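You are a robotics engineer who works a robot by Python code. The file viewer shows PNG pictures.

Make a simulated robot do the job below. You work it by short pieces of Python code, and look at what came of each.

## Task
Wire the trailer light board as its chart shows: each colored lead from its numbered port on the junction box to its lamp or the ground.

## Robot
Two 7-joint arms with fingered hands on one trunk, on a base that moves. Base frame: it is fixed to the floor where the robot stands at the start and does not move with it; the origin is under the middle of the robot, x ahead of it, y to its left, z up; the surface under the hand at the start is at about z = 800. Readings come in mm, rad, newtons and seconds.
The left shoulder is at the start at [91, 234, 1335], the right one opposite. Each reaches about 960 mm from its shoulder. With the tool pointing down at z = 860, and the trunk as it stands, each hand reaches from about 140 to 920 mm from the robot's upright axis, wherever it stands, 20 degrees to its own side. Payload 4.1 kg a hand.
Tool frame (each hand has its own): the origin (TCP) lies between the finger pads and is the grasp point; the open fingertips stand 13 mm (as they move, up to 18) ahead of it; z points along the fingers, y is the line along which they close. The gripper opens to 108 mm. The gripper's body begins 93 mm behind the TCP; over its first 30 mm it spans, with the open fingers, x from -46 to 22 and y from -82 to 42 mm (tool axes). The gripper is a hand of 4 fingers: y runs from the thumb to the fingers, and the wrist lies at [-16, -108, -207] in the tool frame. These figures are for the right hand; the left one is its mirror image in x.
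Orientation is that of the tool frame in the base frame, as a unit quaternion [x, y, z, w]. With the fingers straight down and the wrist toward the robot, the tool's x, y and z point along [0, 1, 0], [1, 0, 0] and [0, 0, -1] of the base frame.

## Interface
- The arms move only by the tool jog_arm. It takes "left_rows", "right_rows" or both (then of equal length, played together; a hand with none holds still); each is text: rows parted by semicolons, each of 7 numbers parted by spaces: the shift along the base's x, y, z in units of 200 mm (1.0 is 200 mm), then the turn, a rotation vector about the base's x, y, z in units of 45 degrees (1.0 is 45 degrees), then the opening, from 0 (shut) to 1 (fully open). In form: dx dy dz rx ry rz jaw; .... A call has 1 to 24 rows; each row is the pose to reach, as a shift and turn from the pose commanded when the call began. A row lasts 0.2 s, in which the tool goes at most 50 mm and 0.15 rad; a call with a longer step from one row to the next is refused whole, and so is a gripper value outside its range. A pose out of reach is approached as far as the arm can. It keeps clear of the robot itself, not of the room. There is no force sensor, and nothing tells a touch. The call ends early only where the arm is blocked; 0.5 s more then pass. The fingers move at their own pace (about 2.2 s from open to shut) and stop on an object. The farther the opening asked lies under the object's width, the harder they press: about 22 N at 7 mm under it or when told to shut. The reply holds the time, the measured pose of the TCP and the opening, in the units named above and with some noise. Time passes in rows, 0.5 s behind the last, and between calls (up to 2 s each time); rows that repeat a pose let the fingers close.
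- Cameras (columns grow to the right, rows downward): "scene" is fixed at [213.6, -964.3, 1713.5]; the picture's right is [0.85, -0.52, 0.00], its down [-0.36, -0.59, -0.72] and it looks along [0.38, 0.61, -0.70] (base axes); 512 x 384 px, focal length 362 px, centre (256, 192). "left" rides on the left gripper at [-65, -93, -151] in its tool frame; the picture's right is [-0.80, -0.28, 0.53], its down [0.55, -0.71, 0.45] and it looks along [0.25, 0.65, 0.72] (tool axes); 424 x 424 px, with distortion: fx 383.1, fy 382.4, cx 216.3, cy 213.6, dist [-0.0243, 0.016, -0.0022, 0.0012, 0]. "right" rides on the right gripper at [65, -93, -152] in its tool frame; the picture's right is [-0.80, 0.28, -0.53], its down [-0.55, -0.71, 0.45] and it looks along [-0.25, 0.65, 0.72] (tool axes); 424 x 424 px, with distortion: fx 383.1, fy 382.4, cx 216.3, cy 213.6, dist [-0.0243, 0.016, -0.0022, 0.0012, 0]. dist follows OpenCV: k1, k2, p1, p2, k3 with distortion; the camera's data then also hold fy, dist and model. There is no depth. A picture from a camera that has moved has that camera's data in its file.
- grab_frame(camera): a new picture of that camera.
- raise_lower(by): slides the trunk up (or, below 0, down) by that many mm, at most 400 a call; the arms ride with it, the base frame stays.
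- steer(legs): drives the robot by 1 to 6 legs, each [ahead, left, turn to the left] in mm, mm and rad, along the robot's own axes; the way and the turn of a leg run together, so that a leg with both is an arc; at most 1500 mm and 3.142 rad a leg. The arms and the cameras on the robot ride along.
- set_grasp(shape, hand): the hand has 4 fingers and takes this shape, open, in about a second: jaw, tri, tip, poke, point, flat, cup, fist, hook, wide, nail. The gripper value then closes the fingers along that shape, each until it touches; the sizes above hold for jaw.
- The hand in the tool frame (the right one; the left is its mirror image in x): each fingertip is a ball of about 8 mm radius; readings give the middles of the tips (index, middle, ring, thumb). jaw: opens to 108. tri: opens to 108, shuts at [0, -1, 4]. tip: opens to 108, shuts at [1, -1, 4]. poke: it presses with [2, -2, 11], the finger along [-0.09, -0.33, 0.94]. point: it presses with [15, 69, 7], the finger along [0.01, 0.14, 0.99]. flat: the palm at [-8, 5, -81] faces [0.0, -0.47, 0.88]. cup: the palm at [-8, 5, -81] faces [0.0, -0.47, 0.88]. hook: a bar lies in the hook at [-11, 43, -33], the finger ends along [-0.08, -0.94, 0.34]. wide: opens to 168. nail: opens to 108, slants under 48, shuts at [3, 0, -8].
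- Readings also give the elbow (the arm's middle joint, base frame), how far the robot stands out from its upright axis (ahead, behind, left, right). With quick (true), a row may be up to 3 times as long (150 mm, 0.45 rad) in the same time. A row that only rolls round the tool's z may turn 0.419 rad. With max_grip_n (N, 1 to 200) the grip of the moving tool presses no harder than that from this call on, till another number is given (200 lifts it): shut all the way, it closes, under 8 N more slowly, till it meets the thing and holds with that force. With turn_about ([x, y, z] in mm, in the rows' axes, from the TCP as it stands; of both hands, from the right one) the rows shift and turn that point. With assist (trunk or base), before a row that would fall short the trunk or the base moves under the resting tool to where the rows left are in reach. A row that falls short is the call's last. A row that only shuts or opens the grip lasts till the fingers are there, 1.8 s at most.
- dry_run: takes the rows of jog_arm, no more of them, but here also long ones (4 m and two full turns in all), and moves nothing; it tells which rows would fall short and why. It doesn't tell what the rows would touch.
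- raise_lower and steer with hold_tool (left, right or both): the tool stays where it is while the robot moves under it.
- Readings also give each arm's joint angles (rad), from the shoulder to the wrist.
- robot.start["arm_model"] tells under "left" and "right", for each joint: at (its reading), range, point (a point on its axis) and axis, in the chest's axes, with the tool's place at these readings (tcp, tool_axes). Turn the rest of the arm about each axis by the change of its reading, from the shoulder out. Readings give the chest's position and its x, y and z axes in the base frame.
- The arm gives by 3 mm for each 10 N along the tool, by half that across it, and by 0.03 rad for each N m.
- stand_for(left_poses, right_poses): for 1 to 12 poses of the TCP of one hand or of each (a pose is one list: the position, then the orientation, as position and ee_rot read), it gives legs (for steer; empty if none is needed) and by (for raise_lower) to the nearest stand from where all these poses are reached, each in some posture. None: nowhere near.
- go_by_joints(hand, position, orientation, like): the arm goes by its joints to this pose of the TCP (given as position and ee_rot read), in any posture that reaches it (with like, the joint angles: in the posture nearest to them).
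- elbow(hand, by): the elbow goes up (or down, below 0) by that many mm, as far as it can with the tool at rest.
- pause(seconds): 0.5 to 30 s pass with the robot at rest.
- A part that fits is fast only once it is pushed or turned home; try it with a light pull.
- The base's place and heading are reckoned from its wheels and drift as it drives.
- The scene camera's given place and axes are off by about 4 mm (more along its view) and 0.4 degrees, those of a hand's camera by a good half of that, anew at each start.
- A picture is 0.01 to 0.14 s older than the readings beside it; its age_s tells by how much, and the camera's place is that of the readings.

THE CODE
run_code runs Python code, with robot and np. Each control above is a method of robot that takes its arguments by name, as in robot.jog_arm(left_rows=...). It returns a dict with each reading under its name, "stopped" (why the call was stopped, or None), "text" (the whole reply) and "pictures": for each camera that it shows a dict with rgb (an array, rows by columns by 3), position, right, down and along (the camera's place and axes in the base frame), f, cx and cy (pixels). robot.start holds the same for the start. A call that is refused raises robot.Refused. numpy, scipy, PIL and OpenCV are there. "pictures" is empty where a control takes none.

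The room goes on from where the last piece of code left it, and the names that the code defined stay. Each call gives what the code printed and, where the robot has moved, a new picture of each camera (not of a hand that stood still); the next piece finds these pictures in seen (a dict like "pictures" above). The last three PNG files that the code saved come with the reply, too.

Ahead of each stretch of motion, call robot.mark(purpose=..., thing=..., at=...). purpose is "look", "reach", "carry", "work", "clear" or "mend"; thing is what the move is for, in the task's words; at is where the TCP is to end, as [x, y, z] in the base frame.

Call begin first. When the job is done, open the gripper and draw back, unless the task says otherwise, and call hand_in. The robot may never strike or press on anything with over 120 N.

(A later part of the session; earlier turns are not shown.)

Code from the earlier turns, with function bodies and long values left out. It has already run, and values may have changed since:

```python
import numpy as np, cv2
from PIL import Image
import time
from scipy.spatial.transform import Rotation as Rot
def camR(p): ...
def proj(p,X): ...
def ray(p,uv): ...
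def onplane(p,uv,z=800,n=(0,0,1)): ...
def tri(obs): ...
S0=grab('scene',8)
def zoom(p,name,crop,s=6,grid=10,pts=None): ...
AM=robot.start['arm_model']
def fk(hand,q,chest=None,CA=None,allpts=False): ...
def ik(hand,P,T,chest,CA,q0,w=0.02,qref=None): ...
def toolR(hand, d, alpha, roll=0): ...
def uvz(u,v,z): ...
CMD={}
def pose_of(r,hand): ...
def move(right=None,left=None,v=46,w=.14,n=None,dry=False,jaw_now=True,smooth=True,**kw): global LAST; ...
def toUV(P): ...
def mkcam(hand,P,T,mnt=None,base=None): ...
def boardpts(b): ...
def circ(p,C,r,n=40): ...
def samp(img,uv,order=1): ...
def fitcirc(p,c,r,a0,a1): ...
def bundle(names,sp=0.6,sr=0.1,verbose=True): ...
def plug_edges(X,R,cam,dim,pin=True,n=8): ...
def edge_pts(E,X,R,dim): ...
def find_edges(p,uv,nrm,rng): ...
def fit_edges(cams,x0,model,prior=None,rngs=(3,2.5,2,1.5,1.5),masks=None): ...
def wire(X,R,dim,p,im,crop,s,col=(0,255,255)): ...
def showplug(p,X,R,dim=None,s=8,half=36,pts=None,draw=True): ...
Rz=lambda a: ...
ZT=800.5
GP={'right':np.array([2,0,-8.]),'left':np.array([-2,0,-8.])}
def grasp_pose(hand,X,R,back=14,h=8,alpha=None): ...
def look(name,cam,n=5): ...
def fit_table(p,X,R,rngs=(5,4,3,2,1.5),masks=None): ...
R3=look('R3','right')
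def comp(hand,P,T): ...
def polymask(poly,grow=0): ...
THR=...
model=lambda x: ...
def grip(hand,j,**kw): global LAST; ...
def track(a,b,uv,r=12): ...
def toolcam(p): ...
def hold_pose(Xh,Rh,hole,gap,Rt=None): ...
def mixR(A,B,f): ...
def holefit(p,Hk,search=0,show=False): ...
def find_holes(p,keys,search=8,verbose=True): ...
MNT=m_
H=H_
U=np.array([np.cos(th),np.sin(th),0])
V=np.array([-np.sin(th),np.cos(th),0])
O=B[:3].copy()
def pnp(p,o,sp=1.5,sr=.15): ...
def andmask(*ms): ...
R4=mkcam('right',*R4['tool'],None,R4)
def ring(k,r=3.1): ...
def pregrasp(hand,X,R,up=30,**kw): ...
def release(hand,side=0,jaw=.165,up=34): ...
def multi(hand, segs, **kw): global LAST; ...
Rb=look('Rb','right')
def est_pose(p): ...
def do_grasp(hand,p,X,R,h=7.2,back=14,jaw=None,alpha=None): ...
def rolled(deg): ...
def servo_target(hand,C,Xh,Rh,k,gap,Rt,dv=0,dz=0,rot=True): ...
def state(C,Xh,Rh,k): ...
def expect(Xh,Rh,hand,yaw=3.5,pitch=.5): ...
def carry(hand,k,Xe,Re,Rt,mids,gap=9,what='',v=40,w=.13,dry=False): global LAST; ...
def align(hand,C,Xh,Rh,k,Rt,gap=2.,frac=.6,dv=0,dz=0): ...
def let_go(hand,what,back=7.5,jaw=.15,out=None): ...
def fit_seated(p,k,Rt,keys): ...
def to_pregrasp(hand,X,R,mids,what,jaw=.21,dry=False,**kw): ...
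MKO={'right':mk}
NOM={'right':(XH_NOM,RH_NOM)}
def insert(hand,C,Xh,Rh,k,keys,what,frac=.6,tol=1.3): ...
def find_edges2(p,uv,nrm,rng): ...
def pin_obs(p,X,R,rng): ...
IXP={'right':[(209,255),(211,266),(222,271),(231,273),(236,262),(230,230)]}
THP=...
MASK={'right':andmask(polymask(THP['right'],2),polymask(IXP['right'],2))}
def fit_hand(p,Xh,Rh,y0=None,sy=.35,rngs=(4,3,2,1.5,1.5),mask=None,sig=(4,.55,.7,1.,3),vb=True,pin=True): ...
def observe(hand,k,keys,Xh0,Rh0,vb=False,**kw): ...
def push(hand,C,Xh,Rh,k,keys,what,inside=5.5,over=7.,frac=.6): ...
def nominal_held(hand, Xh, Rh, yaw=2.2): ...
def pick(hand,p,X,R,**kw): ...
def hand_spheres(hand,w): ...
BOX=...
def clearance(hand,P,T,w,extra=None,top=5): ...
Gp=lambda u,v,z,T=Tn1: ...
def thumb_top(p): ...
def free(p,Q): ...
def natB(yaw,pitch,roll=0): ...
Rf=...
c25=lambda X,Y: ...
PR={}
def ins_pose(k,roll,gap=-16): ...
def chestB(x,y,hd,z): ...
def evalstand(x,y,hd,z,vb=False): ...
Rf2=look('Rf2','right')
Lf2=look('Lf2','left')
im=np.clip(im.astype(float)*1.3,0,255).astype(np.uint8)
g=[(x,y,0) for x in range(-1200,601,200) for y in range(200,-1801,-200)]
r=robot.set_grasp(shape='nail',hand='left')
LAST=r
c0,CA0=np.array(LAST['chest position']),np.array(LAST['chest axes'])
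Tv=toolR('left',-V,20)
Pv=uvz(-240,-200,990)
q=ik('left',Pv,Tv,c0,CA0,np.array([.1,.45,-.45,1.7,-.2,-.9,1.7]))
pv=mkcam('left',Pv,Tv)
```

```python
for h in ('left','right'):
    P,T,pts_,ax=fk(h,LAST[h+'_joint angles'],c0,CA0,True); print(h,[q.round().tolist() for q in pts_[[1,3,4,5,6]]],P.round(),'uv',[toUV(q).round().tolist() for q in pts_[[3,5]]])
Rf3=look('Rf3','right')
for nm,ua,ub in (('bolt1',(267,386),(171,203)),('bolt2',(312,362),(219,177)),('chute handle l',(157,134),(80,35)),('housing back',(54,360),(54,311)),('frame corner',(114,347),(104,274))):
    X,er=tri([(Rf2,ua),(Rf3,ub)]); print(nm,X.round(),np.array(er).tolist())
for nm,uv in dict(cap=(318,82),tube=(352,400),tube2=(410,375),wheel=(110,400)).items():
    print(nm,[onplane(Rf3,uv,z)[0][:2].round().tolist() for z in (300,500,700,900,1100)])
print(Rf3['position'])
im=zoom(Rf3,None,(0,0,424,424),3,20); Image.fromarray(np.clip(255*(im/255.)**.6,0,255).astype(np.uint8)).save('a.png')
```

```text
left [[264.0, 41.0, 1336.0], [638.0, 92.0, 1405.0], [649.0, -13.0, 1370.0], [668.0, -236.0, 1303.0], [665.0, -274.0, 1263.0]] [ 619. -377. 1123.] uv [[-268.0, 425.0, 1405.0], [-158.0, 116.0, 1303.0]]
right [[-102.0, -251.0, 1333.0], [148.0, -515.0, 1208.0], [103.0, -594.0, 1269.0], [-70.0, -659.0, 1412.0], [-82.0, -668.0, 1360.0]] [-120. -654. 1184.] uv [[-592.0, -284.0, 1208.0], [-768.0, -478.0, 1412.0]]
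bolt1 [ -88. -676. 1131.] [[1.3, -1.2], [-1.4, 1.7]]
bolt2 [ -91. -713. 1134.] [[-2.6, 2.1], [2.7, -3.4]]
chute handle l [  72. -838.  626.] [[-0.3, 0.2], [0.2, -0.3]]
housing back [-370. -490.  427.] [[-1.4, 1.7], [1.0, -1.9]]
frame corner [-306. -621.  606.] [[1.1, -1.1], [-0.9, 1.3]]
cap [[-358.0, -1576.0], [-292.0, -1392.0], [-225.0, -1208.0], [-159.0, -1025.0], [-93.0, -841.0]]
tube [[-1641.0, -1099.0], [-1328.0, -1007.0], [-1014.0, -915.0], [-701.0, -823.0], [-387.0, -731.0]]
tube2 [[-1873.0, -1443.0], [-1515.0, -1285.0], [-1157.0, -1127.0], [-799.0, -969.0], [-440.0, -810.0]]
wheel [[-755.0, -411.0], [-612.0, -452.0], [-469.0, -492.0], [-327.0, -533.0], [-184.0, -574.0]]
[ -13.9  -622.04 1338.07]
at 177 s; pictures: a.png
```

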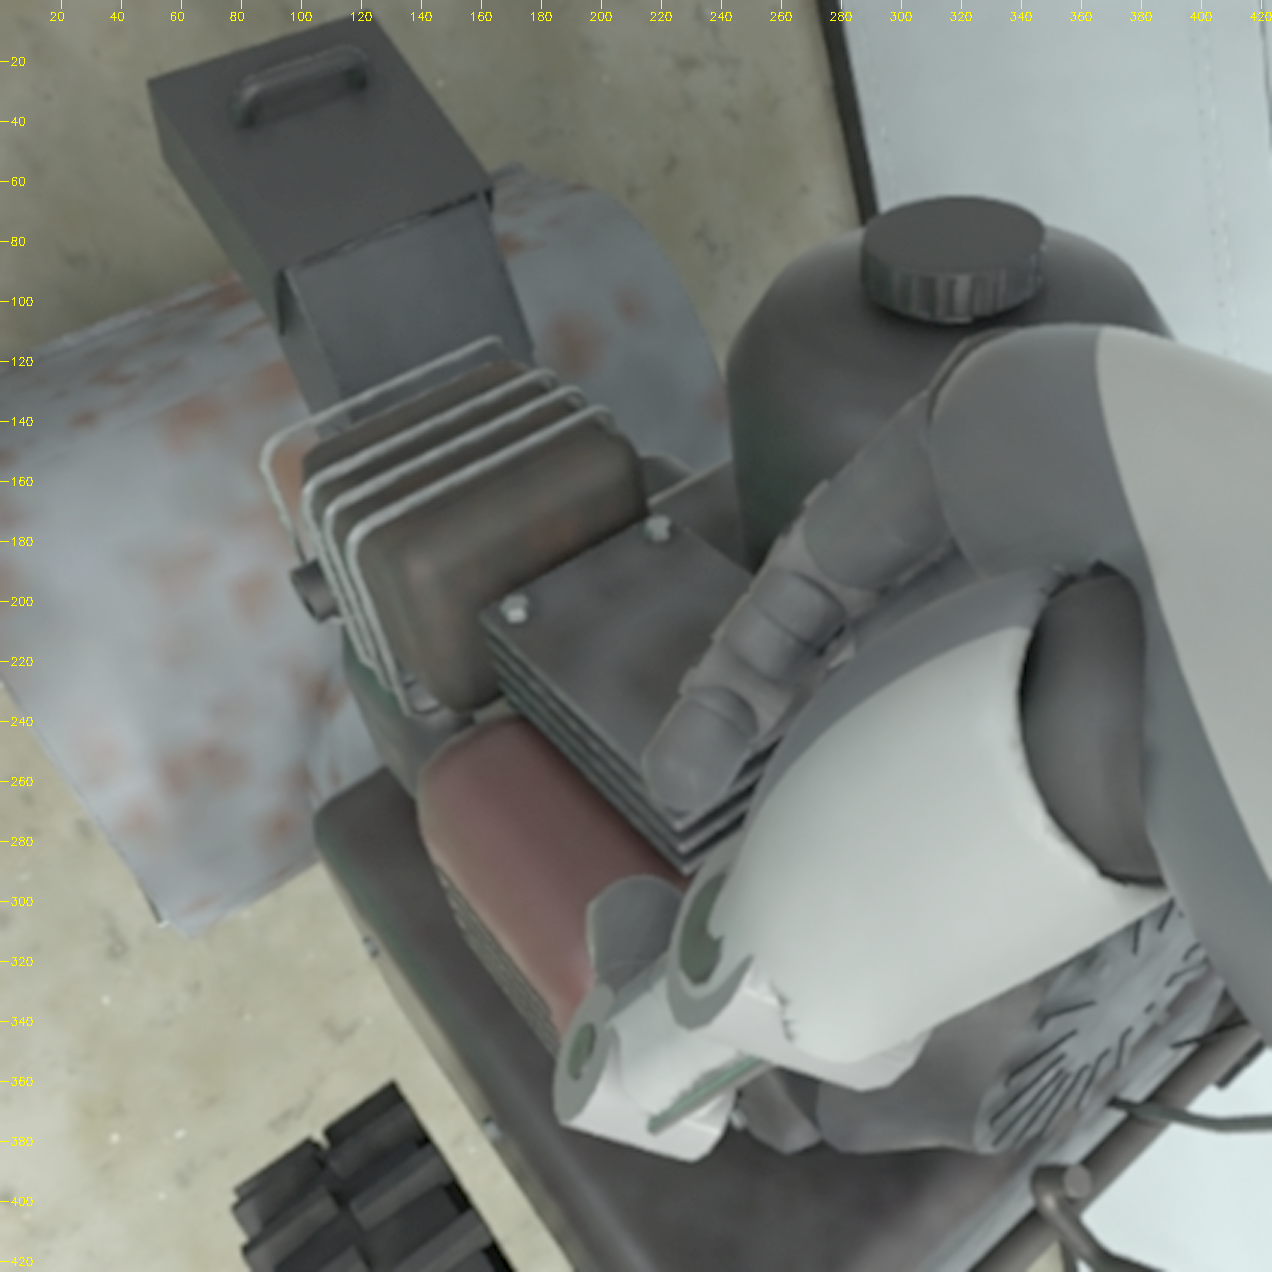

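```python
qr=np.array(LAST['right_joint angles']); P,T,_=CMD['right']
def tobody(Q): return CA0@(Q-c0*[1,1,0])
for qh in ([.05,.12,.9,.55,-1.2,-.7,-1.2],[.0,.15,.7,.6,-1.,-.6,-1.],[-.05,.12,.6,.5,-1.,-.6,-1.]):
    Ph,Th,pp,_=fk('right',qh,c0,CA0,True); print(qh,Ph.round(),tobody(Ph).round(),'elbow',tobody(pp[3]).round(),'z',Th[:,2],np.degrees(Rot.from_matrix(Th@T.T).magnitude()))
qh=[.0,.12,.8,.6,-1.1,-.65,-1.1]; Ph,Th=fk('right',qh,c0,CA0)
wps=[(np.array([-140,-545,1198.]),mixR(T,Th,.05)),(np.array([-200,-460,1040.]),mixR(T,Th,.3)),(np.array([-290,-400,760.]),mixR(T,Th,.7)),(Ph,Th)]
q=qr.copy()
for w_ in wps:
    s_=ik('right',w_[0],w_[1],c0,CA0,q,w=.05,qref=q); q=s_[0]; pp=fk('right',q,c0,CA0,True)[2]; print(q,'%.1f %.2f %.2f'%s_[1:],'elbow',pp[3].round(),'wrist',pp[5].round())
move(right=[(a_,b_,.15) for a_,b_ in wps],dry=True);
```

```text
[0.05, 0.12, 0.9, 0.55, -1.2, -0.7, -1.2] [-417. -563.  567.] [ 130. -673.  568.] elbow [ 101. -308.  944.] z [-0.93 -0.32 -0.16] 97.66747698378346
[0.0, 0.15, 0.7, 0.6, -1.0, -0.6, -1.0] [-401. -588.  556.] [ 159. -676.  556.] elbow [  85. -316.  944.] z [-0.92 -0.31 -0.24] 86.75585184550435
[-0.05, 0.12, 0.6, 0.5, -1.0, -0.6, -1.0] [-390. -513.  513.] [ 109. -621.  513.] elbow [  67. -302.  940.] z [-0.9  -0.33 -0.28] 93.82897236747937
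[ 1.26 -0.01  1.16  2.22 -1.56 -2.01 -1.62] 0.0 0.00 0.00 elbow [ 164. -498. 1209.] wrist [ -82. -554. 1425.]
[ 0.85 -0.33  1.29  2.47 -1.21 -1.82 -1.87] 0.0 0.00 0.04 elbow [ 151. -365. 1065.] wrist [-101. -477. 1251.]
[ 0.94 -0.4   2.36  1.96 -0.64 -0.63 -2.51] 0.0 0.00 0.00 elbow [ 166. -332. 1068.] wrist [-134. -395.  935.]
[ 0.17  0.05  1.5   0.58 -1.71 -0.44 -1.15] 0.0 0.00 0.45 elbow [-114. -324.  944.] wrist [-238. -520.  707.]
22 rows: right hand would fall short: row 20, 21, 22 (row 20: joint 3, 7 at its end (1 is at the shoulder); short by 24.0 mm and 0.035 rad; another posture of the arm reaches the last pose; with assist the robot looks for a place from which the rows are in reach)
right fingertips at the last pose, as now bent (base frame): [[-409.0, -557.0, 546.0], [-368.0, -555.0, 574.0], [-354.0, -570.0, 580.0], [-412.0, -559.0, 578.0]]
at 177 s; pictures: scene
```

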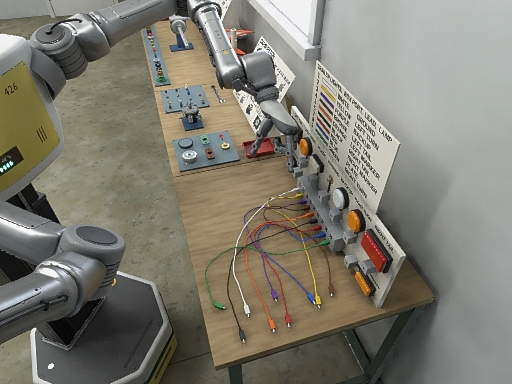

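```python
SPH_R,_=hand_spheres('right',15); SPH_R=SPH_R[::3]
def arm_spheres(q,c,CA):
    P,T,pp,_=fk('right',q,c,CA,True); out=[np.c_[P+SPH_R[:,:3]@T.T,SPH_R[:,3]]]
    for a_,b_,r_ in ((pp[2],pp[3],68),(pp[3],pp[4],65),(pp[4],pp[5],52),(pp[5],pp[6],52)):
        t=np.linspace(0,1,4)[:,None]; out.append(np.c_[a_*(1-t)+b_*t,np.full(4,r_)])
    return np.vstack(out),len(SPH_R)
BLOW=np.array([(-480,70,-1300,-490,0,480),(-700,30,-1200,-600,0,1140),(-1500,-215,-1200,-500,600,1750),(-800,-300,-1200,-410,0,650),(30,120,-960,-790,0,680)],float)
def clr(q,c,CA,left_zone=False):
    S_,nh=arm_spheres(q,c,CA); X=S_[:,:3]; r_=S_[:,3]
    d=np.min([np.linalg.norm(np.maximum(np.maximum(b[0::2]-X,X-b[1::2]),0),axis=1)-r_ for b in BLOW])
    uu=(X-O)@U; vv=(X-O)@V; tab=np.linalg.norm(np.c_[np.maximum(-410-uu,0),np.maximum(-360-vv,0),np.maximum(X[:,2]-830,0)],axis=1)-r_
    b_=(X-c)@CA.T; m=np.r_[np.arange(nh),np.arange(nh+3,len(X))]
    body=np.hypot(b_[m,0]+10,b_[m,1])-r_[m]-np.where(X[m,2]<380,340,np.where(X[m,2]<1000,150,200))
    sh=np.linalg.norm(b_[:nh]-[70,-220,10],axis=1)-r_[:nh]-100
    lz=(np.min(60-b_[:,1]-r_) if left_zone else 999)
    return d,min(tab.min(),body.min(),sh.min(),lz)
cF,CAF=chestB(45,-110,-74,1318)
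print(clr(qr,c0,CA0),clr(qr,cF,CAF))
rg=np.array(AM['right']['range']); rng_=np.random.default_rng(0); wq=np.array([2,2,1.3,1.5,.6,.6,.4])
def cost(q):
    d,s_=clr(q,cF,CAF,True); pen=max(0,90-d)+max(0,30-s_)
    for t in (.06,.12,.25,.4,.55,.7,.85,1):
        d,s_=clr(qr+(q-qr)*t,c0,CA0); pen+=max(0,min(25+250*t,70)-d)+max(0,25-s_)
    return np.linalg.norm((q-qr)*wq)+.05*pen,pen
from scipy.optimize import minimize
t0=time.time(); out=[]
for q0 in ([.5,.1,0,2.3,-1.3,-1.6,-1.2],[1.2,-.1,-.3,2.3,-1.3,-1.6,-1.2],[1.9,-.1,0,2.2,-1.3,-1.6,-1.2],[.1,.1,0,.3,-1.3,-1.6,-1.2],[1.,-.2,-1,2.,-1.3,-1.6,-1.2]):
    s_=minimize(lambda q:cost(q)[0],q0,method='Powell',bounds=list(zip(rg[:,0]+.12,rg[:,1]-.12)),options=dict(maxfev=500,xtol=.03,ftol=.01))
    P_,T_,pp,_=fk('right',s_.x,c0,CA0,True); print(s_.x,'%.2f %.1f'%cost(s_.x),'body tcp',tobody(P_).round(),'elbow',tobody(pp[3]).round(),'wrist',tobody(pp[5]).round(),np.round(clr(s_.x,cF,CAF,True))); out.append(s_.x)
print(time.time()-t0)
```

```text
(np.float64(33.63709312875153), np.float64(233.21216724425705)) (np.float64(-52.0), np.float64(233.2621070705241))
[ 1.45 -0.18  0.31  1.89 -1.36 -0.65 -1.23] 1.51 0.0 body tcp [ 454. -304. 1754.] elbow [ 427.  -74. 1279.] wrist [ 391. -136. 1603.] [90. 65.]
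[ 0.57 -0.26 -0.34  2.26 -1.36 -1.87 -1.23] 2.53 0.0 body tcp [ 438. -267. 1253.] elbow [ 271. -109. 1020.] wrist [ 331.  -80. 1345.] [90. 38.]
[ 1.45  0.05  0.02  1.82 -1.36 -1.44 -1.23] 1.60 0.0 body tcp [ 461. -310. 1679.] elbow [ 454. -147. 1298.] wrist [ 387.  -96. 1619.] [ 90. 103.]
[ 1.57  0.04  0.38  1.18 -1.32 -1.43 -1.23] 1.66 0.0 body tcp [ 663. -369. 1622.] elbow [ 455. -139. 1343.] wrist [ 581. -151. 1650.] [ 90. 121.]
[ 0.75 -0.27 -0.48  2.21 -1.37 -1.87 -1.23] 2.50 0.0 body tcp [ 457. -196. 1333.] elbow [ 311.  -88. 1060.] wrist [ 309.  -23. 1385.] [90. 30.]
4.629456281661987
at 177 s; pictures: none, as the robot has not moved
```

```python
for qg in ([.9,-.1,-.1,2.1,-1.36,-1.75,-1.23],[.8,-.1,-.3,2.15,-1.36,-1.7,-1.23],[1.0,-.05,-.2,2.1,-1.36,-1.7,-1.23]):
    qg=np.array(qg); P_,T_,pp,_=fk('right',qg,c0,CA0,True); print(qg,'%.2f %.1f'%cost(qg),'body tcp',tobody(P_).round(),'elbow',tobody(pp[3]).round(),'wrist',tobody(pp[5]).round(),np.round(clr(qg,cF,CAF,True)))
qg=np.array([.85,-.1,-.3,2.15,-1.36,-1.7,-1.23])
P0_,T0_=fk('right',qr,c0,CA0); dP=CMD['right'][0]-P0_
wp=[]
for t in np.linspace(0,1,7)[1:]:
    P_,T_=fk('right',qr+(qg-qr)*t,c0,CA0); wp.append((P_+dP,T_,.15)); print(P_.round(),np.round(clr(qr+(qg-qr)*t,c0,CA0)))
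move(right=wp,dry=True);
```

```text
[ 0.9  -0.1  -0.1   2.1  -1.36 -1.75 -1.23] 6.46 92.1 body tcp [ 481. -325. 1383.] elbow [ 373. -148. 1098.] wrist [ 394. -112. 1427.] [ -2. 112.]
[ 0.8  -0.1  -0.3   2.15 -1.36 -1.7  -1.23] 5.74 71.2 body tcp [ 482. -278. 1381.] elbow [ 348. -151. 1068.] wrist [ 367.  -74. 1390.] [19. 81.]
[ 1.   -0.05 -0.2   2.1  -1.36 -1.7  -1.23] 6.97 101.4 body tcp [ 478. -293. 1455.] elbow [ 397. -153. 1129.] wrist [ 374.  -83. 1453.] [-11.  90.]
[-115. -668. 1234.] [ 84. 223.]
[ -91. -674. 1282.] [ 92. 210.]
[ -52. -671. 1326.] [103. 194.]
[  -0. -656. 1361.] [117. 176.]
[  58. -628. 1386.] [132. 156.]
[ 118. -587. 1399.] [148. 132.]
14 rows: every row is in reach
right fingertips at the last pose, as now bent (base frame): [[135.0, -599.0, 1396.0], [155.0, -554.0, 1405.0], [158.0, -544.0, 1422.0], [116.0, -574.0, 1394.0]]
at 177 s; pictures: scene
```

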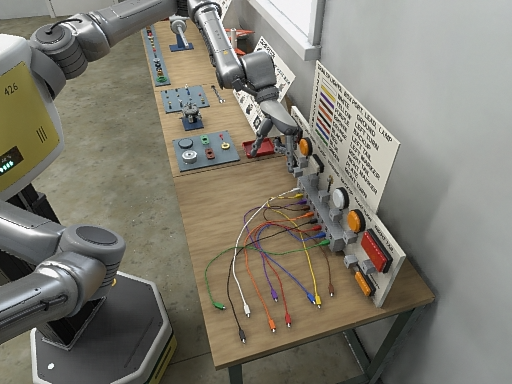

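```python
qg=np.array([.58,-.2,-.35,2.25,-1.36,-1.6,-1.23]); qm=np.array([1.1,-.03,.55,2.05,-1.36,-1.8,-1.23])
wp=[]
for t in np.linspace(0,1,9)[1:]:
    q=(1-t)**2*qr+2*t*(1-t)*qm+t*t*qg; P_,T_=fk('right',q,c0,CA0); wp.append((P_+dP,T_,.15)); print(P_.round(),np.round(clr(q,c0,CA0)))
print('final',np.round(clr(qg,cF,CAF,True)))
r=move(right=wp,dry=True)
if 'every row is in reach' in r['text']:
    robot.mark(purpose="clear",thing="right arm, away from the snow blower",at=wp[-1][0].round().tolist())
    move(right=wp); qr2=np.array(LAST['right_joint angles']); print(tobody(np.array(LAST['right_elbow'])),np.round(clr(qr2,cF,CAF,True)),LAST['stands out'])
```

```text
[-120. -664. 1217.] [ 68. 225.]
[-112. -670. 1250.] [ 87. 215.]
[ -94. -672. 1280.] [ 92. 201.]
[ -67. -669. 1304.] [101. 183.]
[ -31. -660. 1321.] [117. 160.]
[  12. -643. 1328.] [141. 131.]
[  59. -617. 1326.] [169.  96.]
[ 106. -580. 1315.] [184.  53.]
final [75. 54.]
14 rows: every row is in reach
right fingertips at the last pose, as now bent (base frame): [[124.0, -591.0, 1310.0], [141.0, -546.0, 1323.0], [144.0, -537.0, 1341.0], [103.0, -567.0, 1312.0]]
right n 14 err [-1.4 -0.6 -1. ] rot err [-0.28 -0.23  0.06] w 15.0 q [0.635, -0.033, -0.443, 2.257, -1.293, -1.787, -1.166]
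[ 309.83 -187.31 1020.61] [43. 90.] [714.0, 289.0, 641.0, 308.0]
at 180 s; pictures: scene, right
```

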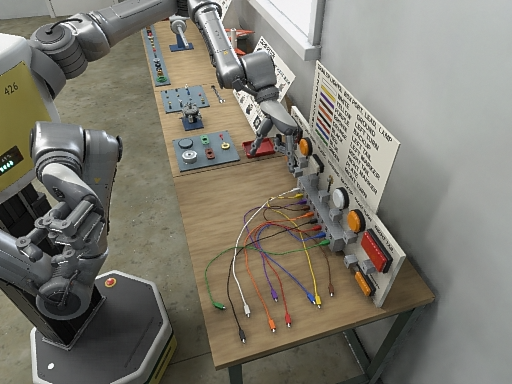

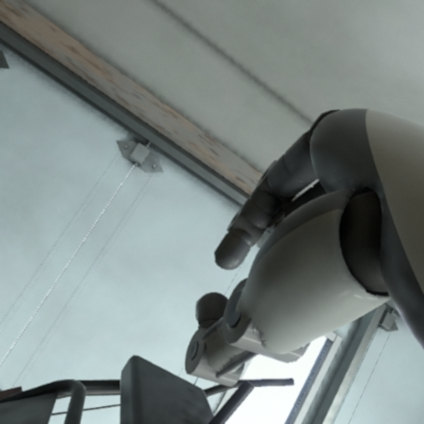

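```python
Rf4=look('Rf4','right'); print(Rf4['position'])
for nm,uv in dict(box_top=(135,356),box_l=(121,375),box_r=(205,388),bar=(80,382),dash=(0,395),lever=(292,381),lever2=(243,383)).items():
    v_=ray(Rf4,uv)[0]; print(nm,v_,[(Rf4['position']+v_*d).round().tolist() for d in (300,500,700,900)])
for s_ in [(55,-95,-72),(60,-90,-70),(55,-90,-75)]:
    c_,CA_=chestB(*s_,1318); S_,nh=arm_spheres(qr2,c_,CA_); print(s_,np.round(clr(qr2,c_,CA_,True)),'min x',(S_[:,0]-S_[:,3])[S_[:,1]<-480].min().round(),evalstand(*s_,1318))
```

```text
[ 146.41 -408.55 1251.99]
box_top [-0.44 -0.87  0.23] [[15.0, -669.0, 1321.0], [-73.0, -843.0, 1367.0], [-161.0, -1017.0, 1413.0], [-248.0, -1190.0, 1459.0]]
box_l [-0.48 -0.85  0.22] [[1.0, -662.0, 1319.0], [-96.0, -832.0, 1363.0], [-193.0, -1001.0, 1408.0], [-290.0, -1170.0, 1452.0]]
box_r [-0.4  -0.82  0.4 ] [[26.0, -655.0, 1373.0], [-55.0, -819.0, 1454.0], [-136.0, -983.0, 1535.0], [-216.0, -1147.0, 1616.0]]
bar [-0.54 -0.83  0.15] [[-14.0, -658.0, 1296.0], [-122.0, -824.0, 1326.0], [-229.0, -990.0, 1356.0], [-336.0, -1157.0, 1385.0]]
dash [-0.61 -0.79  0.01] [[-38.0, -645.0, 1256.0], [-161.0, -803.0, 1259.0], [-284.0, -961.0, 1262.0], [-407.0, -1118.0, 1265.0]]
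lever [-0.27 -0.78  0.56] [[66.0, -644.0, 1420.0], [12.0, -801.0, 1531.0], [-42.0, -957.0, 1643.0], [-96.0, -1114.0, 1755.0]]
lever2 [-0.34 -0.81  0.47] [[44.0, -652.0, 1394.0], [-25.0, -814.0, 1489.0], [-94.0, -977.0, 1583.0], [-162.0, -1139.0, 1678.0]]
(55, -95, -72) [58. 90.] min x -66.0 [0.97 0.86 0.79 0.63 0.24 0.33 0.34 0.32 0.4  0.58 0.46]
(60, -90, -70) [66. 90.] min x -43.0 [0.95 0.85 0.76 0.54 0.23 0.32 0.29 0.3  0.37 0.56 0.46]
(55, -90, -75) [63. 90.] min x -93.0 [0.95 0.89 0.88 0.59 0.24 0.36 0.37 0.36 0.43 0.57 0.47]
at 180 s; pictures: none, as the robot has not moved
```

```python
robot.mark(purpose="reach",thing="the leads' free plugs, by turning the base for the left hand",at=grasp_pose('left',*PR['orange'])[0].round().tolist())
r=robot.steer(legs=[[66,9,-0.355]]); LAST=r; print(r['text'])
for h in ('left','right'):
    P,T=pose_of(r,h); CMD[h]=[P,T,1.0 if h=='left' else .15]
c0,CA0=np.array(LAST['chest position']),np.array(LAST['chest axes'])
Rf5=look('Rf5','right'); Lf5=look('Lf5','left')
q=ik('left',Pv,Tv,c0,CA0,np.array([.1,.45,-.45,1.7,-.2,-.9,1.7])); print(q,toUV(fk('left',q[0],c0,CA0,True)[2][3]))
```

```text
clock: 181.9
left_position: [500.1, -623.8, 1120.1]
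left_ee_rot: [0.976, 0.031, -0.217, 0.005]
left_width: 105.3
left_shape: nail
left_fingertips: [[0.0, 61.2, 2.8], [9.9, -4.9, -51.3], [26.9, -7.7, -59.9], [6.9, -61.0, 2.3]]
left_joint angles: [1.433, 1.41, -1.611, 2.026, 1.454, -0.463, 0.906]
left_elbow: [680.0, -187.7, 1409.0]
right_position: [-51.9, -634.1, 1312.3]
right_ee_rot: [0.701, 0.154, -0.682, 0.142]
right_width: 15.0
right_shape: nail
right_fingertips: [[2.3, 16.3, -6.5], [-9.3, -4.4, -51.4], [-27.0, -8.1, -60.0], [0.9, -15.8, -8.6]]
right_joint angles: [0.635, -0.031, -0.442, 2.253, -1.293, -1.785, -1.162]
right_elbow: [-18.3, -448.0, 1024.9]
trunk travel left (down, up): [-825.0, 115.0]
robot x, y, heading: [59.7, -85.8, -1.255]
stands out: [715.0, 289.0, 640.0, 308.0]
chest position: [63.2, -92.5, 1318.8]
chest axes: [[0.3112, -0.9503, -0.0045], [0.9503, 0.3112, -0.0011], [0.0024, -0.0039, 1.0]]
(array([ 0.2 ,  0.02, -0.12,  2.16, -0.44, -1.76,  1.09]), np.float64(0.0013120837766082485), np.float64(3.3238647189913214e-06), np.float64(0.24267049322717216)) [-485.33   87.18  948.29]
at 182 s; pictures: scene, right, left
```

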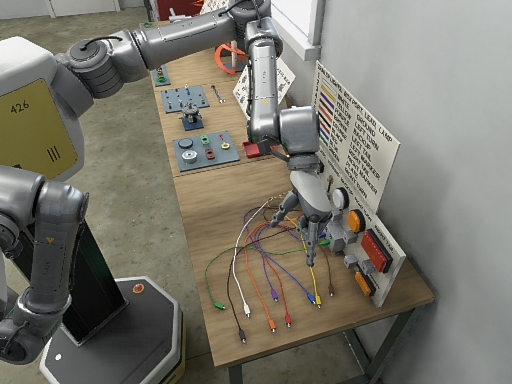

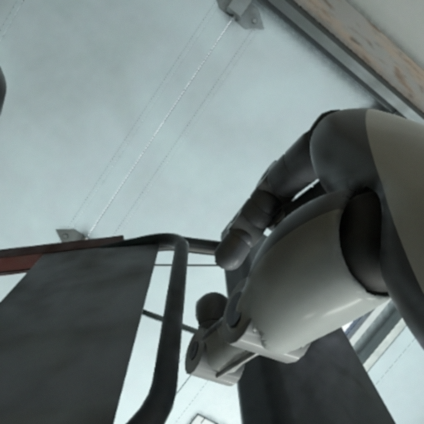

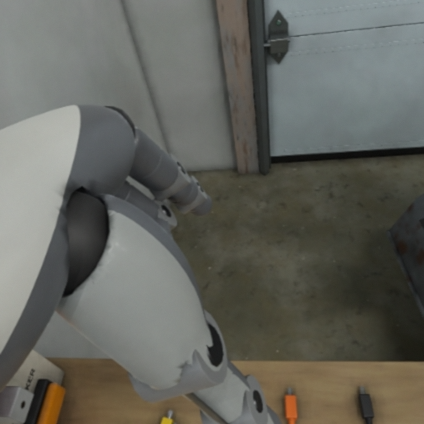

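```python
X,er=tri([(Rf4,(80,382)),(Rf5,(181,238))]); print('bar',X.round(),er,np.linalg.norm(X-pose_of(LAST,'right')[0]))
Tv=toolR('left',-V,25); Pv=uvz(-255,-215,960)
pv=mkcam('left',Pv,Tv); print({k:proj(pv,H[k])[0].round().tolist() for k in ('RM','RTail','RTurn','BK')},{k:proj(pv,v_[0])[0].round().tolist() for k,v_ in PR.items()})
r=move(left=[(Pv,Tv,.21)],dry=True)
print(ik('left',Pv,Tv,c0,CA0,np.array(LAST['left_joint angles']),w=.05,qref=np.array(LAST['left_joint angles'])))
```

```text
bar [ -316. -1124.  1382.] [array([0.7, 1.2]), array([-0.7, -1.2])] 560.878162257098
{'RM': [163.0, 150.0], 'RTail': [210.0, 77.0], 'RTurn': [114.0, 106.0], 'BK': [28.0, 131.0]} {'brown': [234.0, 194.0], 'yellow': [268.0, 219.0], 'blue': [259.0, 229.0], 'purple': [256.0, 326.0], 'red': [334.0, 288.0], 'orange': [362.0, 331.0], 'white': [324.0, 421.0], 'black': [427.0, 436.0], 'green': [310.0, 542.0]}
11 rows: every row is in reach
left fingertips at the last pose, as now bent (base frame): [[550.0, -547.0, 958.0], [495.0, -500.0, 1003.0], [496.0, -481.0, 1003.0], [433.0, -511.0, 956.0]]
(array([ 0.81,  1.12, -1.46,  2.29,  0.23, -1.59,  2.7 ]), np.float64(0.001997198583484338), np.float64(1.0477159966619073e-05), np.float64(0.2195997935584164))
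at 182 s; pictures: scene
```

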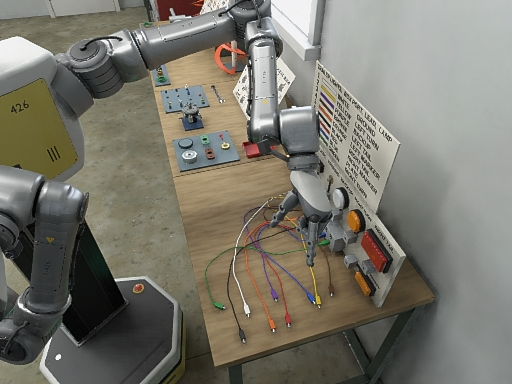

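```python
ims=[]; A_=[];B_=[]
for nm,uv in (('orange',(290,395)),('black',(365,394))):
    X,R=PR[nm]; X0=onplane(Lf5,uv,ZT+10)[0]; X0[2]=ZT+5.2
    X2,R2_=fit_table(Lf5,X0,R,rngs=(3,2,1.5,1.5)); print(nm,X2-X,np.degrees(np.arctan2(R2_[1,0],R2_[0,0])-np.arctan2(R[1,0],R[0,0])))
    ims.append(showplug(Lf5,X2,R2_,None,8,25)); A_.append(X);B_.append(X2)
Image.fromarray(np.hstack(ims)).save('b.png')
dr=np.mean(np.array(B_)-np.array(A_),0); print(dr)
X,R=PR['orange']; Pp,Tp=pregrasp('left',X+dr,R,up=75)
robot.mark(purpose="reach",thing="orange lead's free plug",at=grasp_pose('left',X+dr,R)[0].round().tolist())
r=move(left=[(Pp,Tp,.21)],dry=True)
if 'every row is in reach' in r['text']:
    move(left=[(Pp,Tp,.21)]); print(toUV(LAST['left_elbow']),LAST['left_fingertips'])
    La=look('La','left'); zoom(La,'a.png',(150,0,424,424),3,20,np.vstack([proj(La,[H[k]+dr for k in ('RM','RTail','RTurn')]),proj(La,[v_[0]+dr for v_ in PR.values()])]))
```

```text
orange [-15.39 -10.35   0.  ] -2.5568752143368196
black [-14.18  -8.53   0.  ] -1.4374548911672327
[-14.79  -9.44   0.  ]
11 rows: every row is in reach
left fingertips at the last pose, as now bent (base frame): [[481.0, -635.0, 874.0], [426.0, -582.0, 912.0], [427.0, -563.0, 910.0], [363.0, -602.0, 871.0]]
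left n 11 err [-0.7  1.5  0.8] rot err [-0.28  0.12 -0.02] w 23.5 q [0.597, 0.731, -1.29, 1.897, -0.087, -1.501, 2.66]
[-245.91   99.59 1084.5 ] [[-2.3, 18.3, -8.5], [10.5, -4.4, -52.0], [26.9, -7.7, -59.9], [0.2, -20.6, -9.3]]
at 185 s; pictures: scene, left, b.png, a.png
```

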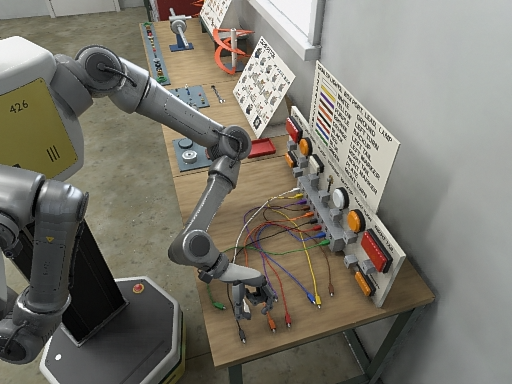

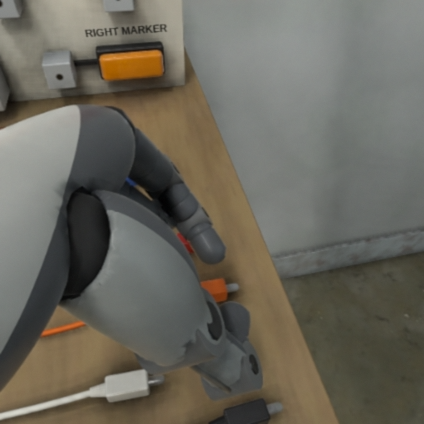

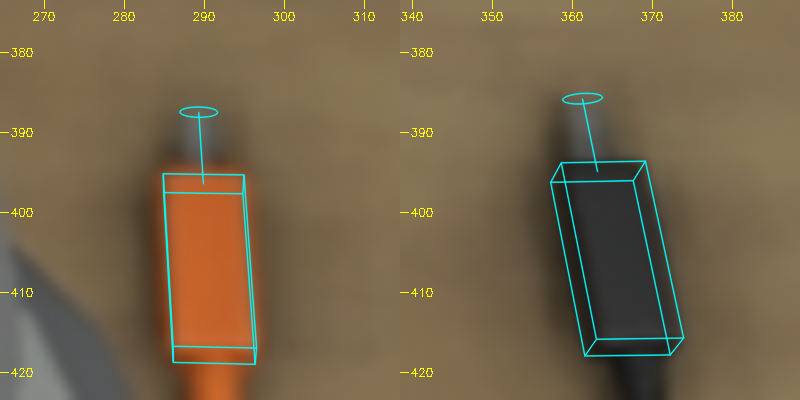

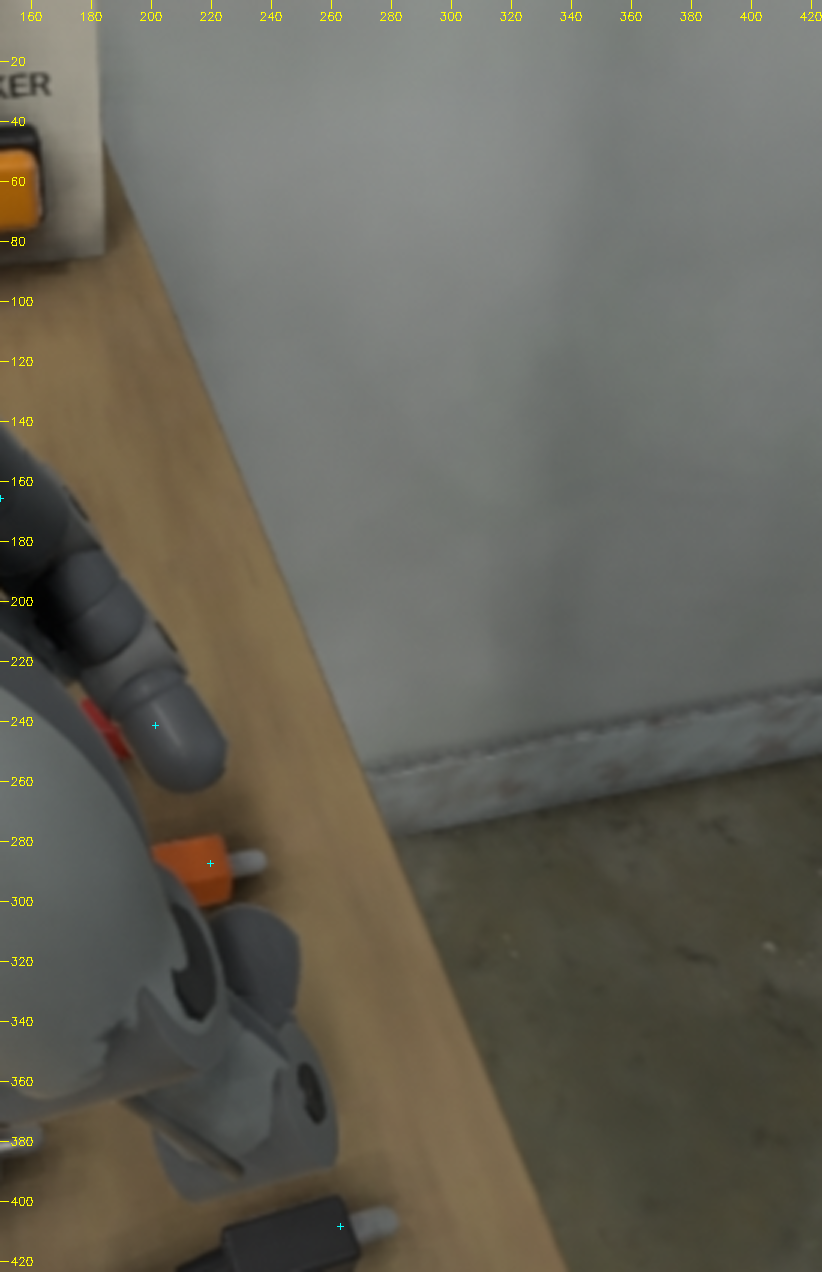

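```python
def mirror(img): 
    M=np.array([[-1,0,2*216.3],[0,1,0]],np.float32); return cv2.warpAffine(img,M,(424,424),flags=cv2.INTER_CUBIC,borderMode=cv2.BORDER_REPLICATE)
offs=[]
for ref in (Rb,R3,R4):
    Mr=dict(ref,rgb=mirror(ref['rgb'])); o=[]
    for c,r_,a0,a1 in (((202,249.5),14.2,-5,135),((222,317),17.5,235,350)):
        cm,rm,_=fitcirc(Mr,c,r_,a0,a1); cl,rl,E=fitcirc(La,np.array(c)+[9.5,1],r_,a0,a1)
        top=lambda cc,rr,sg:np.array([cc[0]+rr,cc[1]+sg*rr])
        sg=1 if a0<0 else -1; o.append(top(cl,rl,sg)-top(cm,rm,sg))
    print(np.array(o).tolist(),ref['tips'][[0,3]].tolist()); offs.append(np.mean(o,0))
print(La['tips'][[0,3]])
dpx=np.mean(offs,0); print('offset',dpx)
pr_=proj(mkcam('right',np.zeros(3),np.eye(3)),GP['right'])[0]; target=np.array([2*216.3-pr_[0],pr_[1]])+dpx
print('target',target,'now',proj(mkcam('left',np.zeros(3),np.eye(3)),GP['left'])[0])
sh=cv2.warpAffine(mirror(Rb['rgb']),np.array([[1,0,dpx[0]],[0,1,dpx[1]]],np.float32),(424,424),flags=cv2.INTER_CUBIC)
ed=cv2.Canny(cv2.resize(sh,None,fx=3,fy=3,interpolation=cv2.INTER_CUBIC),15,35); im=cv2.resize(La['rgb'],None,fx=3,fy=3,interpolation=cv2.INTER_CUBIC); im[ed>0]=(0,255,255)
Image.fromarray(im[280:1250,0:850]).save('a.png')
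```

```text
[[9.249817792889985, -0.23078393117037876], [12.752772695416382, 2.2175163142068754]] [[1.8, 18.5, -7.6], [0.3, -20.0, -9.9]]
[[8.648804560356325, 0.2450955576348406], [11.863509833714232, 1.4793535697665448]] [[2.6, 20.3, -7.4], [-0.2, -19.4, -9.0]]
[[8.349343267453861, 0.7601840473898847], [13.323270258713137, 1.8713959906582431]] [[2.3, 20.4, -8.0], [-0.2, -19.4, -9.0]]
[[ -2.3  18.3  -8.5]
 [  0.2 -20.6  -9.3]]
offset [10.7   1.06]
target [222.28 281.66] now [219.66 280.35]
at 185 s; pictures: a.png
```

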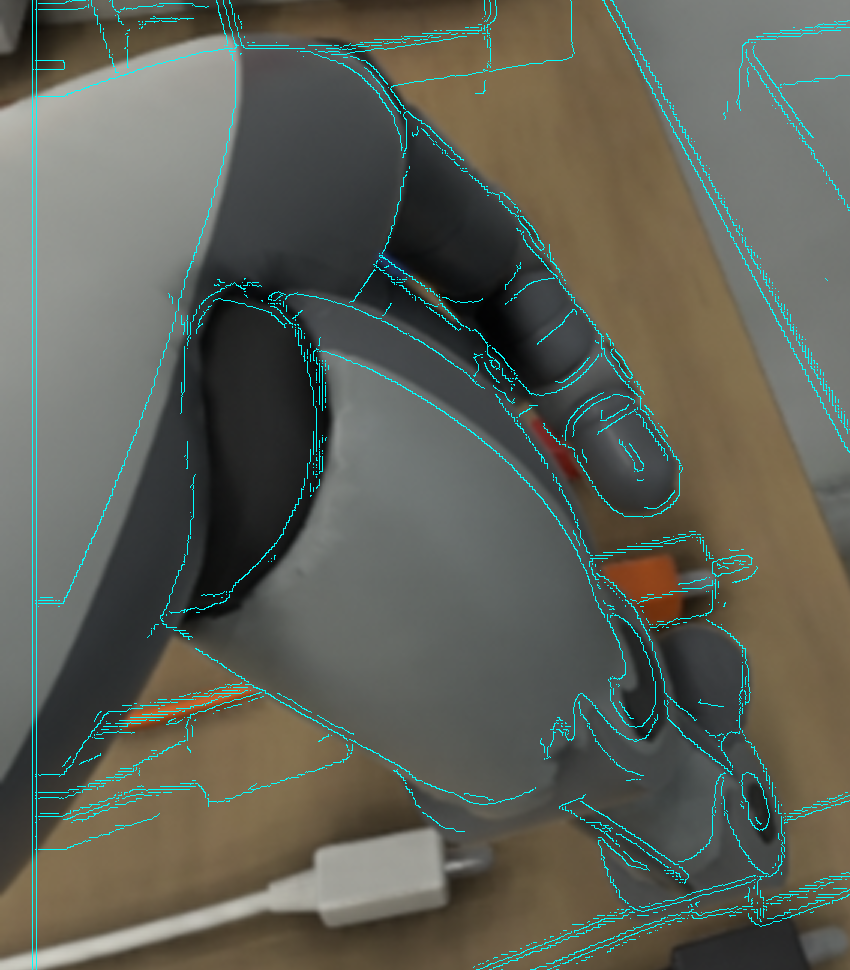

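```python
La=look('La','left',8)
Image.fromarray(cv2.resize(La['rgb'],None,fx=2.2,fy=2.2,interpolation=cv2.INTER_CUBIC)).save('a.png')
S=look('S','scene',8)
Image.fromarray(cv2.resize(S['rgb'],None,fx=2,fy=2,interpolation=cv2.INTER_CUBIC)).save('b.png')
Image.fromarray(cv2.resize(Lf5['rgb'],None,fx=2.2,fy=2.2,interpolation=cv2.INTER_CUBIC)).save('c.png')
print(S['position'],camR(S)); print(S0['position'],camR(S0))
print(La['tool'],La['tips'],La['given'],La['position'])
print(BOX)
```

```text
[ 213.6 -964.3 1713.5] [[ 0.85 -0.52  0.  ]
 [-0.36 -0.59 -0.72]
 [ 0.38  0.61 -0.7 ]]
[ 213.6 -964.3 1713.5] [[ 0.85 -0.52  0.  ]
 [-0.36 -0.59 -0.72]
 [ 0.38  0.61 -0.7 ]]
(array([ 421.7, -619.1,  876.6]), array([[ 0.19,  0.97, -0.13],
       [ 0.79, -0.23, -0.56],
       [-0.58, -0.  , -0.82]])) [[ -2.3  18.3  -8.5]
 [ 10.5  -4.4 -52. ]
 [ 26.9  -7.7 -59.9]
 [  0.2 -20.6  -9.3]] (array([ 338.3, -563.8, 1037.2]), array([[-0.49, -0.87,  0.02],
       [-0.64,  0.35, -0.68],
       [ 0.58, -0.35, -0.73]])) [ 340.36 -563.23 1035.84]
{'jbox': (0, 42, -149, 149, 820, 881), 'board': (42, 56, -338, 338, 800, 1045), 'chart': (48, 60, -215, 215, 1000, 1340), 'table': (-500, 300, -352, 2000, 700, 800.3), 'sGND': (12, 42, -14, 14, np.float64(897.5636888738684), np.float64(925.5636888738684)), 'sPL': (12, 42, np.float64(67.97332174885516), np.float64(95.97332174885516), np.float64(897.5636888738684), np.float64(925.5636888738684)), 'sBK': (12, 42, np.float64(-95.97332174885516), np.float64(-67.97332174885516), np.float64(897.5636888738684), np.float64(925.5636888738684)), 'sLTurn': (12, 42, np.float64(157.8906040834539), np.float64(185.8906040834539), np.float64(897.5636888738684), np.float64(925.5636888738684)), 'sRTurn': (12, 42, np.float64(-185.8906040834539), np.float64(-157.8906040834539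), np.float64(897.5636888738684), np.float64(925.5636888738684)), 'sLTail': (12, 42, np.float64(260.6220038823572), np.float64(288.6220038823572), np.float64(897.5636888738684), np.float64(925.5636888738684)), 'sRTail': (12, 42, np.float64(-288.6220038823572), np.float64(-260.6220038823572), np.float64(897.5636888738684), np.float64(925.5636888738684)), 'sLM': (12, 42, np.float64(190.91199239147787), np.float64(218.91199239147787), np.float64(825.7118806763156), np.float64(853.7118806763156)), 'sRM': (12, 42, np.float64(-218.91199239147787), np.float64(-190.91199239147787), np.float64(825.7118806763156), np.float64(853.7118806763156)), 'marker1': (22, 42, 245, 314, 823, 856), 'tail1': (16, 42, 222, 328, 948, 1002), 'turn1': (15, 42, 141, 203, 944, 1006), 'marker-1': (22, 42, -314, -245, 823, 856), 'tail-1': (16, 42, -328, -222, 948, 1002), 'turn-1': (15, 42, -203, -141, 944, 1006), 'backup': (15, 42, -111, -53, 946, 1004), 'plate': (20, 42, 50, 114, 958, 992)}
at 185 s; pictures: a.png, b.png, c.png
```

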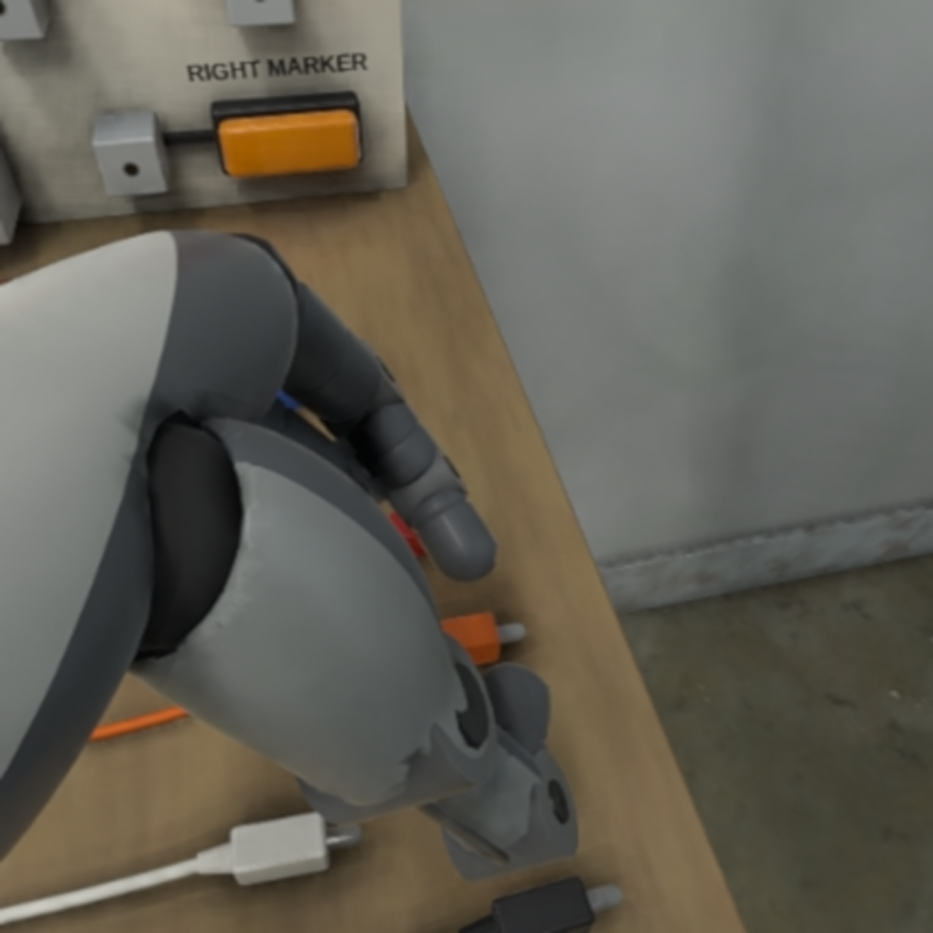

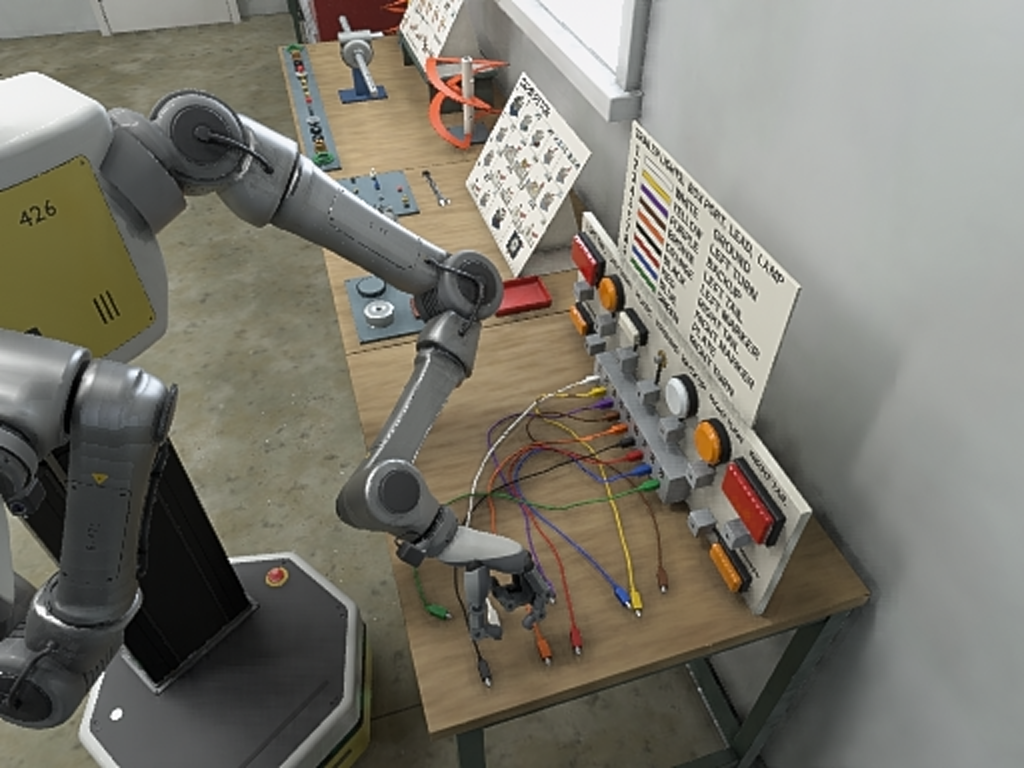

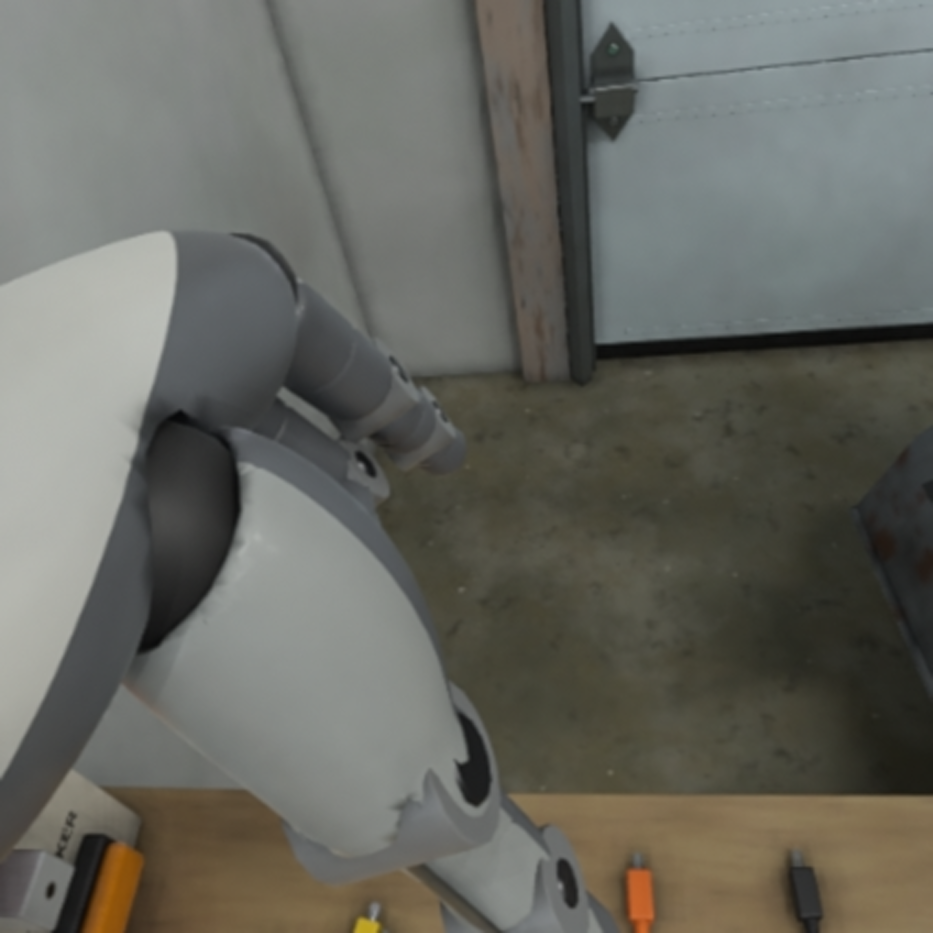

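```python
MNT_left_old=[MNT['left'][0].copy(),MNT['left'][1].copy()]
pc=mkcam('left',np.zeros(3),np.eye(3),None,La)
tgt=np.array([222.3,281.7])
for _ in range(3):
    pc=mkcam('left',np.zeros(3),np.eye(3),None,La); d=tgt-proj(pc,GP['left'])[0]; dep=(GP['left']-pc['position'])@pc['along']
    MNT['left'][0]=MNT['left'][0]-(d[0]*pc['right']+d[1]*pc['down'])*dep/pc['f']
print(MNT['left'][0],proj(mkcam('left',np.zeros(3),np.eye(3),None,La),GP['left']))
La=mkcam('left',*La['tool'],None,La); Lf5=mkcam('left',*Lf5['tool'],None,Lf5)
Mx=np.diag([-1,1,1.])
NOM['left']=(Mx@NOM['right'][0],Mx@NOM['right'][1]@np.diag([1,-1,1.]))
mir=lambda poly:[(432.6-x+10.7 if x<424 else 0,y+1.1) for x,y in poly]
THP['left']=[(432.6-x+12.6 if x<424 else 0,y+1.9) for x,y in THP['right']]
IXP['left']=[(432.6-x+8.7,y+.3) for x,y in IXP['right']]
THL=[(432.6-x+12.6 if x<424 else 0,y+1.9) for x,y in THR]
MKO['left']=polymask(THL,1.5)
MASK['left']=andmask(polymask(THP['left'],1.5),polymask(IXP['left'],1.0))
print([c.cell_contents for c in MASK['right'].__closure__]); 
for m in MASK['right'].__closure__[0].cell_contents: print([c.cell_contents for c in m.__closure__])
print([c.cell_contents for c in MKO['right'].__closure__])
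ims=[zoom(La,None,(0,0,140,100),7,10),zoom(La,None,(85,270,290,424),5,10)]
Image.fromarray(ims[0]).save('a.png');Image.fromarray(ims[1]).save('b.png')
zoom(Lf5,'c.png',(0,370,80,424),8,10)
for n in ['white','black','orange']:
    X,R=fit_table(La,PR[n][0]+dr-3*V,PR[n][1],masks=[MKO['left']] if n=='orange' else None,rngs=(6,5,4,3,2,1.5))
    print(n,X,X-PR[n][0],np.degrees(np.arctan2(R[1,0],R[0,0])-np.arctan2(PR[n][1][1,0],PR[n][1][0,0])))
```

```text
[ -62.14  -91.32 -151.5 ] [[222.3 281.7]]
[(<function polymask.<locals>.<lambda> at 0x7fb122d5ac00>, <function polymask.<locals>.<lambda> at 0x7fb122d5aca0>)]
[2, array([[197. , 330. ],
       [197. , 300. ],
       [202. , 289. ],
       [210. , 283.5],
       [220. , 283. ],
       [228. , 287. ],
       [231. , 283. ],
       [238. , 277. ],
       [245. , 273. ],
       [255. , 250. ],
       [424. , 200. ],
       [424. , 424. ],
       [180. , 424. ]], dtype=float32)]
[2, array([[209., 255.],
       [211., 266.],
       [222., 271.],
       [231., 273.],
       [236., 262.],
       [230., 230.]], dtype=float32)]
[2, array([[193., 340.],
       [194., 312.],
       [200., 302.],
       [211., 298.],
       [224., 301.],
       [231., 290.],
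       [238., 282.],
       [246., 279.],
       [255., 255.],
       [424., 200.],
       [424., 424.],
       [180., 424.]], dtype=float32)]
white [ 426.14 -570.72  805.7 ] [-13.53  -9.43   0.  ] -2.1819668716257863
black [ 379.58 -622.4   805.7 ] [-15.16  -8.86   0.  ] -1.5016707018266118
orange [ 458.68 -642.79  805.7 ] [-16.1  -11.49   0.  ] -5.056363606477796
at 185 s; pictures: a.png, b.png, c.png
```

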